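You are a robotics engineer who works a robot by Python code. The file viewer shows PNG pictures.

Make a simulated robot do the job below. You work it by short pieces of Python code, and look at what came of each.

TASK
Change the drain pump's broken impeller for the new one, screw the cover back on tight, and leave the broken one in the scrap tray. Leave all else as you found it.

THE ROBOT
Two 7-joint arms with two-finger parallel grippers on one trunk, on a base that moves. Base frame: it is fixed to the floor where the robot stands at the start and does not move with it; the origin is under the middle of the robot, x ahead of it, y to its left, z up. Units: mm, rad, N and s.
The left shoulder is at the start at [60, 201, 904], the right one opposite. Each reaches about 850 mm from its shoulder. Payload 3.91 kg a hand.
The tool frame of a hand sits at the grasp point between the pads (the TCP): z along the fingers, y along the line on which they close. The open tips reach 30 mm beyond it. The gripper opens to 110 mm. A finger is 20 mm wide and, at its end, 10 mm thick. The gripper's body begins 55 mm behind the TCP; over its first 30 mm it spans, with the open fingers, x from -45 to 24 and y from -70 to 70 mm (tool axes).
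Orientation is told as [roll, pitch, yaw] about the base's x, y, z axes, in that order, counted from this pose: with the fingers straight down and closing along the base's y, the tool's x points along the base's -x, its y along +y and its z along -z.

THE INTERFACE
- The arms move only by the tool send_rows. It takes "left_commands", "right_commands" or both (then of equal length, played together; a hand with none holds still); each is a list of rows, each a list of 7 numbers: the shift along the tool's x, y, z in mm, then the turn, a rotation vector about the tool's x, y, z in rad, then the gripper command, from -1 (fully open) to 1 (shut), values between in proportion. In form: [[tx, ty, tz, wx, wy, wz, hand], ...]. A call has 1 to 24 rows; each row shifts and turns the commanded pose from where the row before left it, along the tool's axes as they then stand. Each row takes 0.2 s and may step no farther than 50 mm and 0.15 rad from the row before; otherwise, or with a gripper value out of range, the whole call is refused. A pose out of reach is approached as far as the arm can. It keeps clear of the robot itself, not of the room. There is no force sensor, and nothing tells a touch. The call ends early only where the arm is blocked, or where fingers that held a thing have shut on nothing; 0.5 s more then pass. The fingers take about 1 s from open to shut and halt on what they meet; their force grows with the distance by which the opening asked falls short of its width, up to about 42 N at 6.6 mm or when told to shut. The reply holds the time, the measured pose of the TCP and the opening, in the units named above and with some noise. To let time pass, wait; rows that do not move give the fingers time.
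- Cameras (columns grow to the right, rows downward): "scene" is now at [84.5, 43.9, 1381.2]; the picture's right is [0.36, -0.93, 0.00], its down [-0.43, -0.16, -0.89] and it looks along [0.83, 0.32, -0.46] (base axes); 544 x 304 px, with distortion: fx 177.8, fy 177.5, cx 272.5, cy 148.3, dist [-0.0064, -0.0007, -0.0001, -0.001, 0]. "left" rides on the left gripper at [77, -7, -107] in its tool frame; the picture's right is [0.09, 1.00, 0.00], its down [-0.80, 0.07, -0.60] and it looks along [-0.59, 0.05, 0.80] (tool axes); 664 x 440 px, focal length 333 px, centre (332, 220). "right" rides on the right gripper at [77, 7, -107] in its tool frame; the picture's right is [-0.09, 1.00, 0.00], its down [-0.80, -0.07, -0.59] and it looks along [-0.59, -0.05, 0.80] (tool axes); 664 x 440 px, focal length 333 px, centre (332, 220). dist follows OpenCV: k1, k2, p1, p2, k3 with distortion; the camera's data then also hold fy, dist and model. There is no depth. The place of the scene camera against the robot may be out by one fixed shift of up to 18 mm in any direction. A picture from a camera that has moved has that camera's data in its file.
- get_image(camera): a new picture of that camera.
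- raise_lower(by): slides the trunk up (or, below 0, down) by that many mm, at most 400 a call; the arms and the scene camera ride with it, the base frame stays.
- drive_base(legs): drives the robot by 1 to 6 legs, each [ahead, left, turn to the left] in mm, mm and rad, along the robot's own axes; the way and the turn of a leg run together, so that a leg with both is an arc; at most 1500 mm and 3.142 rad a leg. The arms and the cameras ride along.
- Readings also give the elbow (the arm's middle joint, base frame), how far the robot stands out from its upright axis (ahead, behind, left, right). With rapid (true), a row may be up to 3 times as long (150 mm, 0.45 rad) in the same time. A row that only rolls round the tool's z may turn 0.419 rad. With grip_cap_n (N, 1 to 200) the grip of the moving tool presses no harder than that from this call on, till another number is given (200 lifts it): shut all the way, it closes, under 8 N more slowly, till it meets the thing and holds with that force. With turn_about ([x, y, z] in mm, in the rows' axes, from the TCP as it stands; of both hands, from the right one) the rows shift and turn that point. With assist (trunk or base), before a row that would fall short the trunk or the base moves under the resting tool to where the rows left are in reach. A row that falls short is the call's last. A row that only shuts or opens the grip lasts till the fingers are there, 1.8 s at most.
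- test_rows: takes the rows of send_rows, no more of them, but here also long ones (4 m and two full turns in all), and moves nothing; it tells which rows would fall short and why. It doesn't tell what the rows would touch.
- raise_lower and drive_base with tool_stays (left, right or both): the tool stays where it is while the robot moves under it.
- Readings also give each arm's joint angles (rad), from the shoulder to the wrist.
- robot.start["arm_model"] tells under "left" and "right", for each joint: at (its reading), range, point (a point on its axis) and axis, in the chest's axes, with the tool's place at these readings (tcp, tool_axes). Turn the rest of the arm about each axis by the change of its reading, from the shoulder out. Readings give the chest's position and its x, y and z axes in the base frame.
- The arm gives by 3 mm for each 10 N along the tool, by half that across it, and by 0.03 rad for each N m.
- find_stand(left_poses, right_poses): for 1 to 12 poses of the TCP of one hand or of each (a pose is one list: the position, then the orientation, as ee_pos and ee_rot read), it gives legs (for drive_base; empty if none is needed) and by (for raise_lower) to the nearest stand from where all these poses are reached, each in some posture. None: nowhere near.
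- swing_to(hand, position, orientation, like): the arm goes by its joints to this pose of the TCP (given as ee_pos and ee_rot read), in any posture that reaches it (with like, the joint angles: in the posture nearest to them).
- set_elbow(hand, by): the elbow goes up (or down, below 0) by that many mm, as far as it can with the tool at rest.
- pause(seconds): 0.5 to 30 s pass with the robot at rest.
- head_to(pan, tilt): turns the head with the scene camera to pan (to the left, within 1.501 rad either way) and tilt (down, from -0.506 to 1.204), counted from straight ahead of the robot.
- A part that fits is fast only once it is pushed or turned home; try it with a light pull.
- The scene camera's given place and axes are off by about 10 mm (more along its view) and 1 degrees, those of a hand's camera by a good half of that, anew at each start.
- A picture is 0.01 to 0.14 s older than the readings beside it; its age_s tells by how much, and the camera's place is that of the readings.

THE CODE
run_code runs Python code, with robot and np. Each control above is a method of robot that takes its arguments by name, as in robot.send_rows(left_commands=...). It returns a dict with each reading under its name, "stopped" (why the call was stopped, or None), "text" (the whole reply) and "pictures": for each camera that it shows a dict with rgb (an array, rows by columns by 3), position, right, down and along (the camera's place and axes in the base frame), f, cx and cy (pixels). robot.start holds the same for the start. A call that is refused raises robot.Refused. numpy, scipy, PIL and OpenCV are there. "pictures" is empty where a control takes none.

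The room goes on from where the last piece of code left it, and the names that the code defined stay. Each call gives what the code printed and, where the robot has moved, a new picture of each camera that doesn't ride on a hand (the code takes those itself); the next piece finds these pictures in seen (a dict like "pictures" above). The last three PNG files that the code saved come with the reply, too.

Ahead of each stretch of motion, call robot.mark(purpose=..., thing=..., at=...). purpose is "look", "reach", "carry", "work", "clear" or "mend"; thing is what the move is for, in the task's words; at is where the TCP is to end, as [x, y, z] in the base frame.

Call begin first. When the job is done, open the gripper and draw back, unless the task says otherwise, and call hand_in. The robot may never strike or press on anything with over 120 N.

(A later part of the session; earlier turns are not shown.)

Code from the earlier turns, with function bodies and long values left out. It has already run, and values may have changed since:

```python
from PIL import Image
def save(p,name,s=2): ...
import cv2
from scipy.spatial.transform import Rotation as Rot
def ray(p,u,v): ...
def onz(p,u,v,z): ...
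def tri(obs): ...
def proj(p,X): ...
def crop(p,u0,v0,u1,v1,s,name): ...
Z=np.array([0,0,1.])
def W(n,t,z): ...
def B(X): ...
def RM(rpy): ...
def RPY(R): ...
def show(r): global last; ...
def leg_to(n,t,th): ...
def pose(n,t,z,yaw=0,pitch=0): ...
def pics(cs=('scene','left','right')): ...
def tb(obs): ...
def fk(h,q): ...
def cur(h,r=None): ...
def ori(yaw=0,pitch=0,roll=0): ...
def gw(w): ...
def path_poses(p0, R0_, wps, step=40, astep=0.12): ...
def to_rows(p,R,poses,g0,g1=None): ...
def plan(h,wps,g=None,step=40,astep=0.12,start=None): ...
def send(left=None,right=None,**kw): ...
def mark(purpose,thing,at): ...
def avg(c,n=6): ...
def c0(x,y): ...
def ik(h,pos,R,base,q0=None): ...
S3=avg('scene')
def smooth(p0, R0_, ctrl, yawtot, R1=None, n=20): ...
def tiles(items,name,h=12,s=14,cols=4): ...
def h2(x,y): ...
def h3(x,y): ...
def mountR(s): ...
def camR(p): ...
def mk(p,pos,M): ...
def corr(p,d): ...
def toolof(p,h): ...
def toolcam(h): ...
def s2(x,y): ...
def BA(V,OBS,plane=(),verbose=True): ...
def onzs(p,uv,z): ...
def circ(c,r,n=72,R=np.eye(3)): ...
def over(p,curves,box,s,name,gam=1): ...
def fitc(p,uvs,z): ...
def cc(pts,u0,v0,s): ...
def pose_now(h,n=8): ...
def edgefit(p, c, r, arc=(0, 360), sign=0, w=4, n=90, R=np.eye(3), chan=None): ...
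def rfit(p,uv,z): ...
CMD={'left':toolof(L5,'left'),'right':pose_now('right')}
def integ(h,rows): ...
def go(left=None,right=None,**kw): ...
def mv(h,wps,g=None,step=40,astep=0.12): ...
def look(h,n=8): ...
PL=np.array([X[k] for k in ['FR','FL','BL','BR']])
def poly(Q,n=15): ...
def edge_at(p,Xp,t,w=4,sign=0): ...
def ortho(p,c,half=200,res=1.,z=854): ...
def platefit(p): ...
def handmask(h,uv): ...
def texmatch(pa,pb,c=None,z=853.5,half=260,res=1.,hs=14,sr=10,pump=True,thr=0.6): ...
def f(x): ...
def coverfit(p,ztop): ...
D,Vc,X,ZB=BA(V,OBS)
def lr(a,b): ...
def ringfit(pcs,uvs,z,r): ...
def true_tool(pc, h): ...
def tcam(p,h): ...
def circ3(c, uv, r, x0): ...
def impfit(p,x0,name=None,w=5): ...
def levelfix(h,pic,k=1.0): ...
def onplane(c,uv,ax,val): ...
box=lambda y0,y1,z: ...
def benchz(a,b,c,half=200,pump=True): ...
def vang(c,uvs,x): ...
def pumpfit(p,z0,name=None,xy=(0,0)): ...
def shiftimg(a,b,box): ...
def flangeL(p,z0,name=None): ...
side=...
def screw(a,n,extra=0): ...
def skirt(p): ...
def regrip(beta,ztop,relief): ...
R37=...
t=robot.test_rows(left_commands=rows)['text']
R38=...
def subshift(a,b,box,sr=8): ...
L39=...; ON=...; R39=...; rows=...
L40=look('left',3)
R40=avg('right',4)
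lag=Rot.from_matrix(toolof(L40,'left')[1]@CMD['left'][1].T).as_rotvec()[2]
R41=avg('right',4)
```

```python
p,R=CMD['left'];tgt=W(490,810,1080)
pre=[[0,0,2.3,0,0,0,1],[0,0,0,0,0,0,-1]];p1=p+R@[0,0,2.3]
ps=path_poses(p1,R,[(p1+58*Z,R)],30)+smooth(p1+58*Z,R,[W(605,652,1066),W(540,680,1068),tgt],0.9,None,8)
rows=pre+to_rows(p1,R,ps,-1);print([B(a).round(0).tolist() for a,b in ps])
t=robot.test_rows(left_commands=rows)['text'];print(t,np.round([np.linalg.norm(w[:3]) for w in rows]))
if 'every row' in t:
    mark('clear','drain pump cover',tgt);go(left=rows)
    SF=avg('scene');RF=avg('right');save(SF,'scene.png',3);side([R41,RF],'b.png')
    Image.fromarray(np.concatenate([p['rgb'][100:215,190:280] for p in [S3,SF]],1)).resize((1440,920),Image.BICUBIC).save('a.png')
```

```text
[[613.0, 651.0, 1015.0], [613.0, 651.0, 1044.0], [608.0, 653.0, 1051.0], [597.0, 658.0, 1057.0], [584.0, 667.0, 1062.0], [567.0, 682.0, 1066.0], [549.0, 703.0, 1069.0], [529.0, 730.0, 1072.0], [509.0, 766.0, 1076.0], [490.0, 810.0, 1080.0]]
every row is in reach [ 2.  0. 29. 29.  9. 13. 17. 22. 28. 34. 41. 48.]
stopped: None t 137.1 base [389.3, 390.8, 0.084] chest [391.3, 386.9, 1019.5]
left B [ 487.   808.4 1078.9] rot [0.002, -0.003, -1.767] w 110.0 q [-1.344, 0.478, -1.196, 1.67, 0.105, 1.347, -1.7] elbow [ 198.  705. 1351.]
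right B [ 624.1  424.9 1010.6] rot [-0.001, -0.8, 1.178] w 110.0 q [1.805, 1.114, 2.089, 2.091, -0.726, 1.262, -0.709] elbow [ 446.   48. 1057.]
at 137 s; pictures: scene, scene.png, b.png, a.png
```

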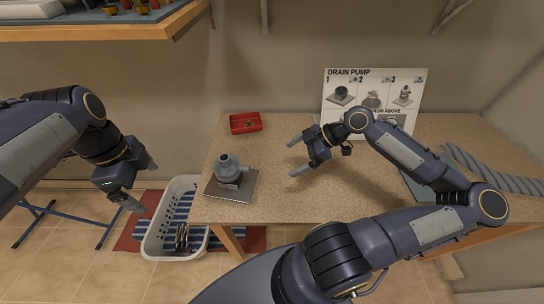

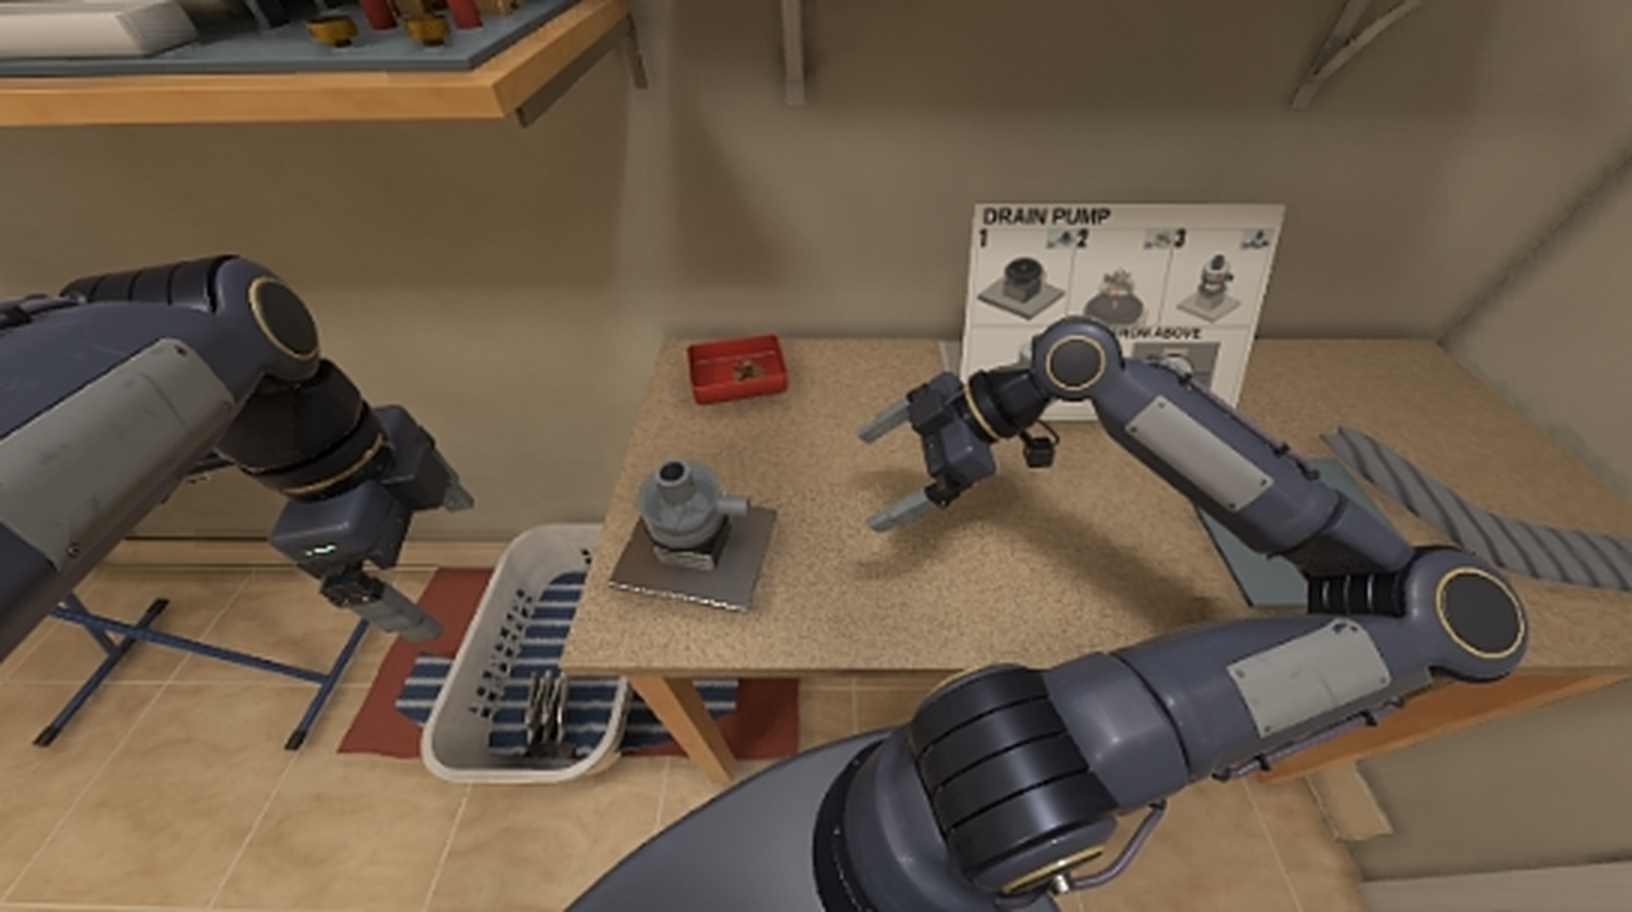

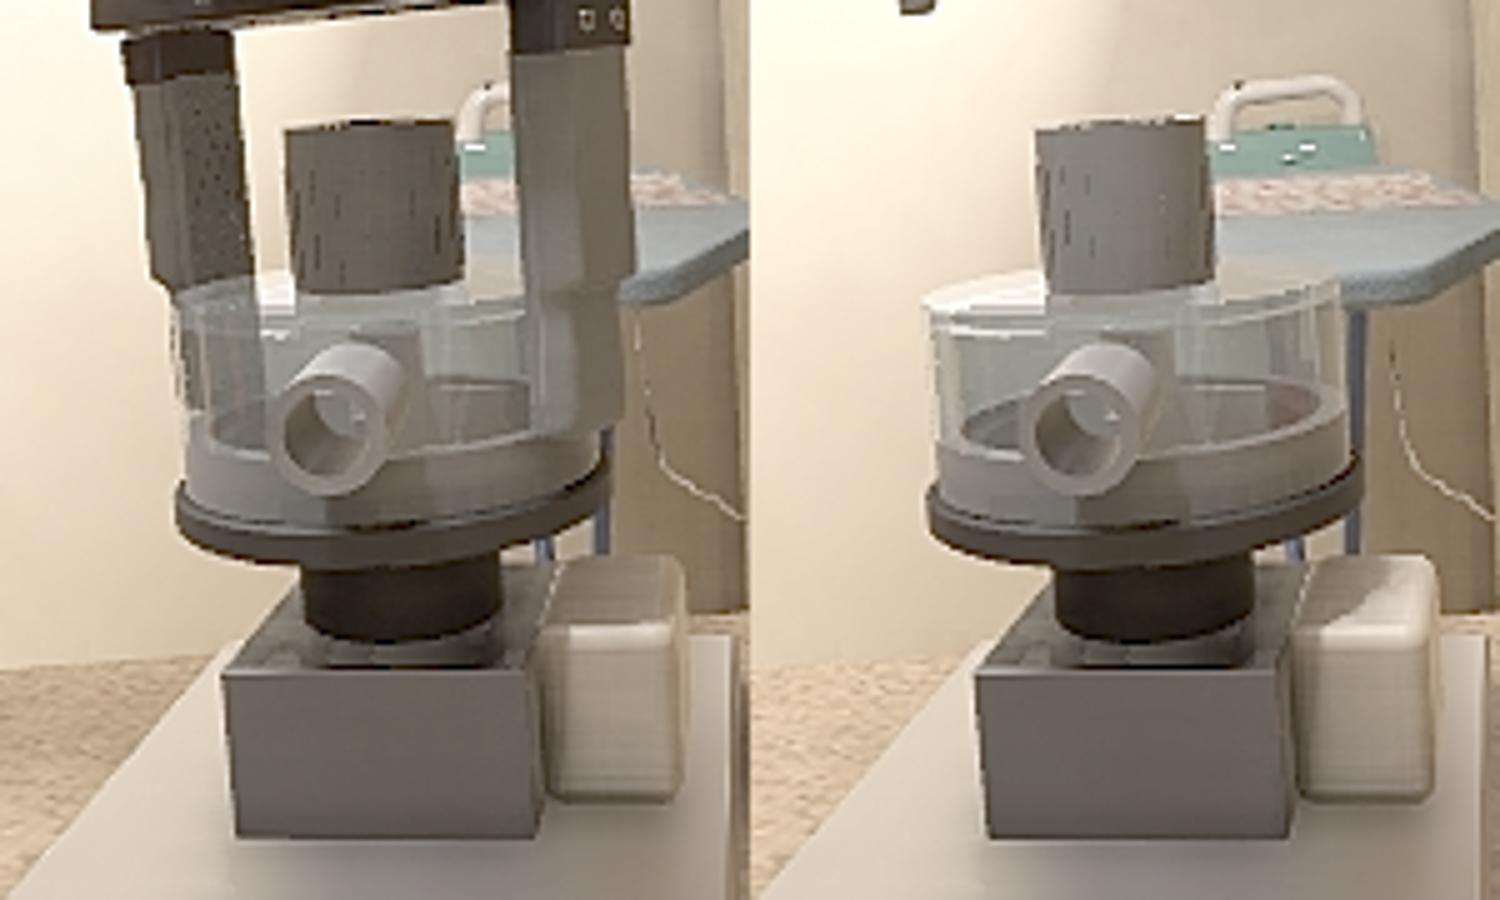

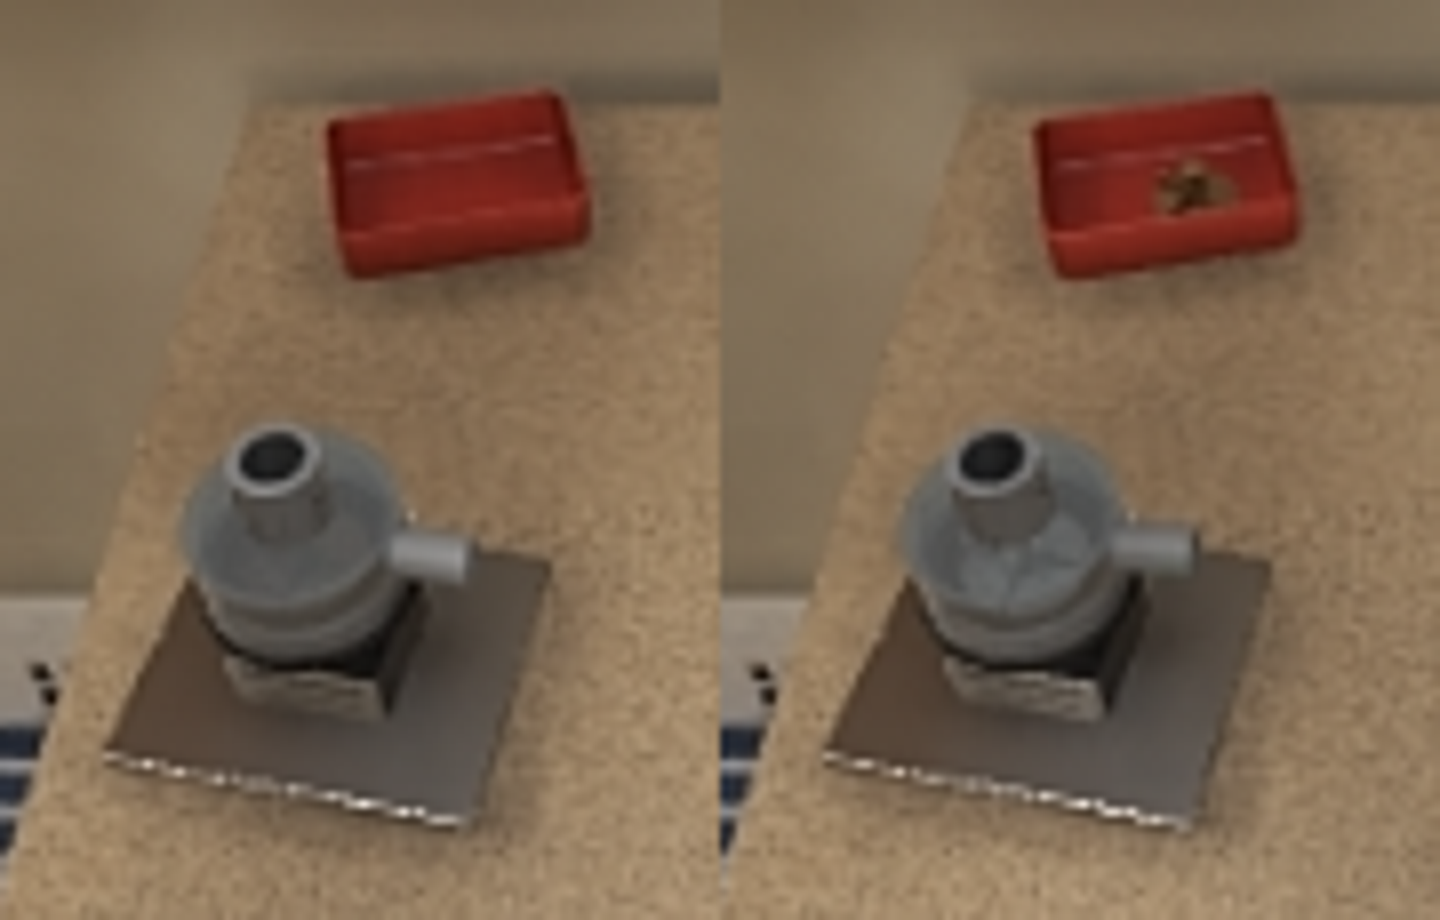

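Request:
hand_in()

```text
Handed in.
```

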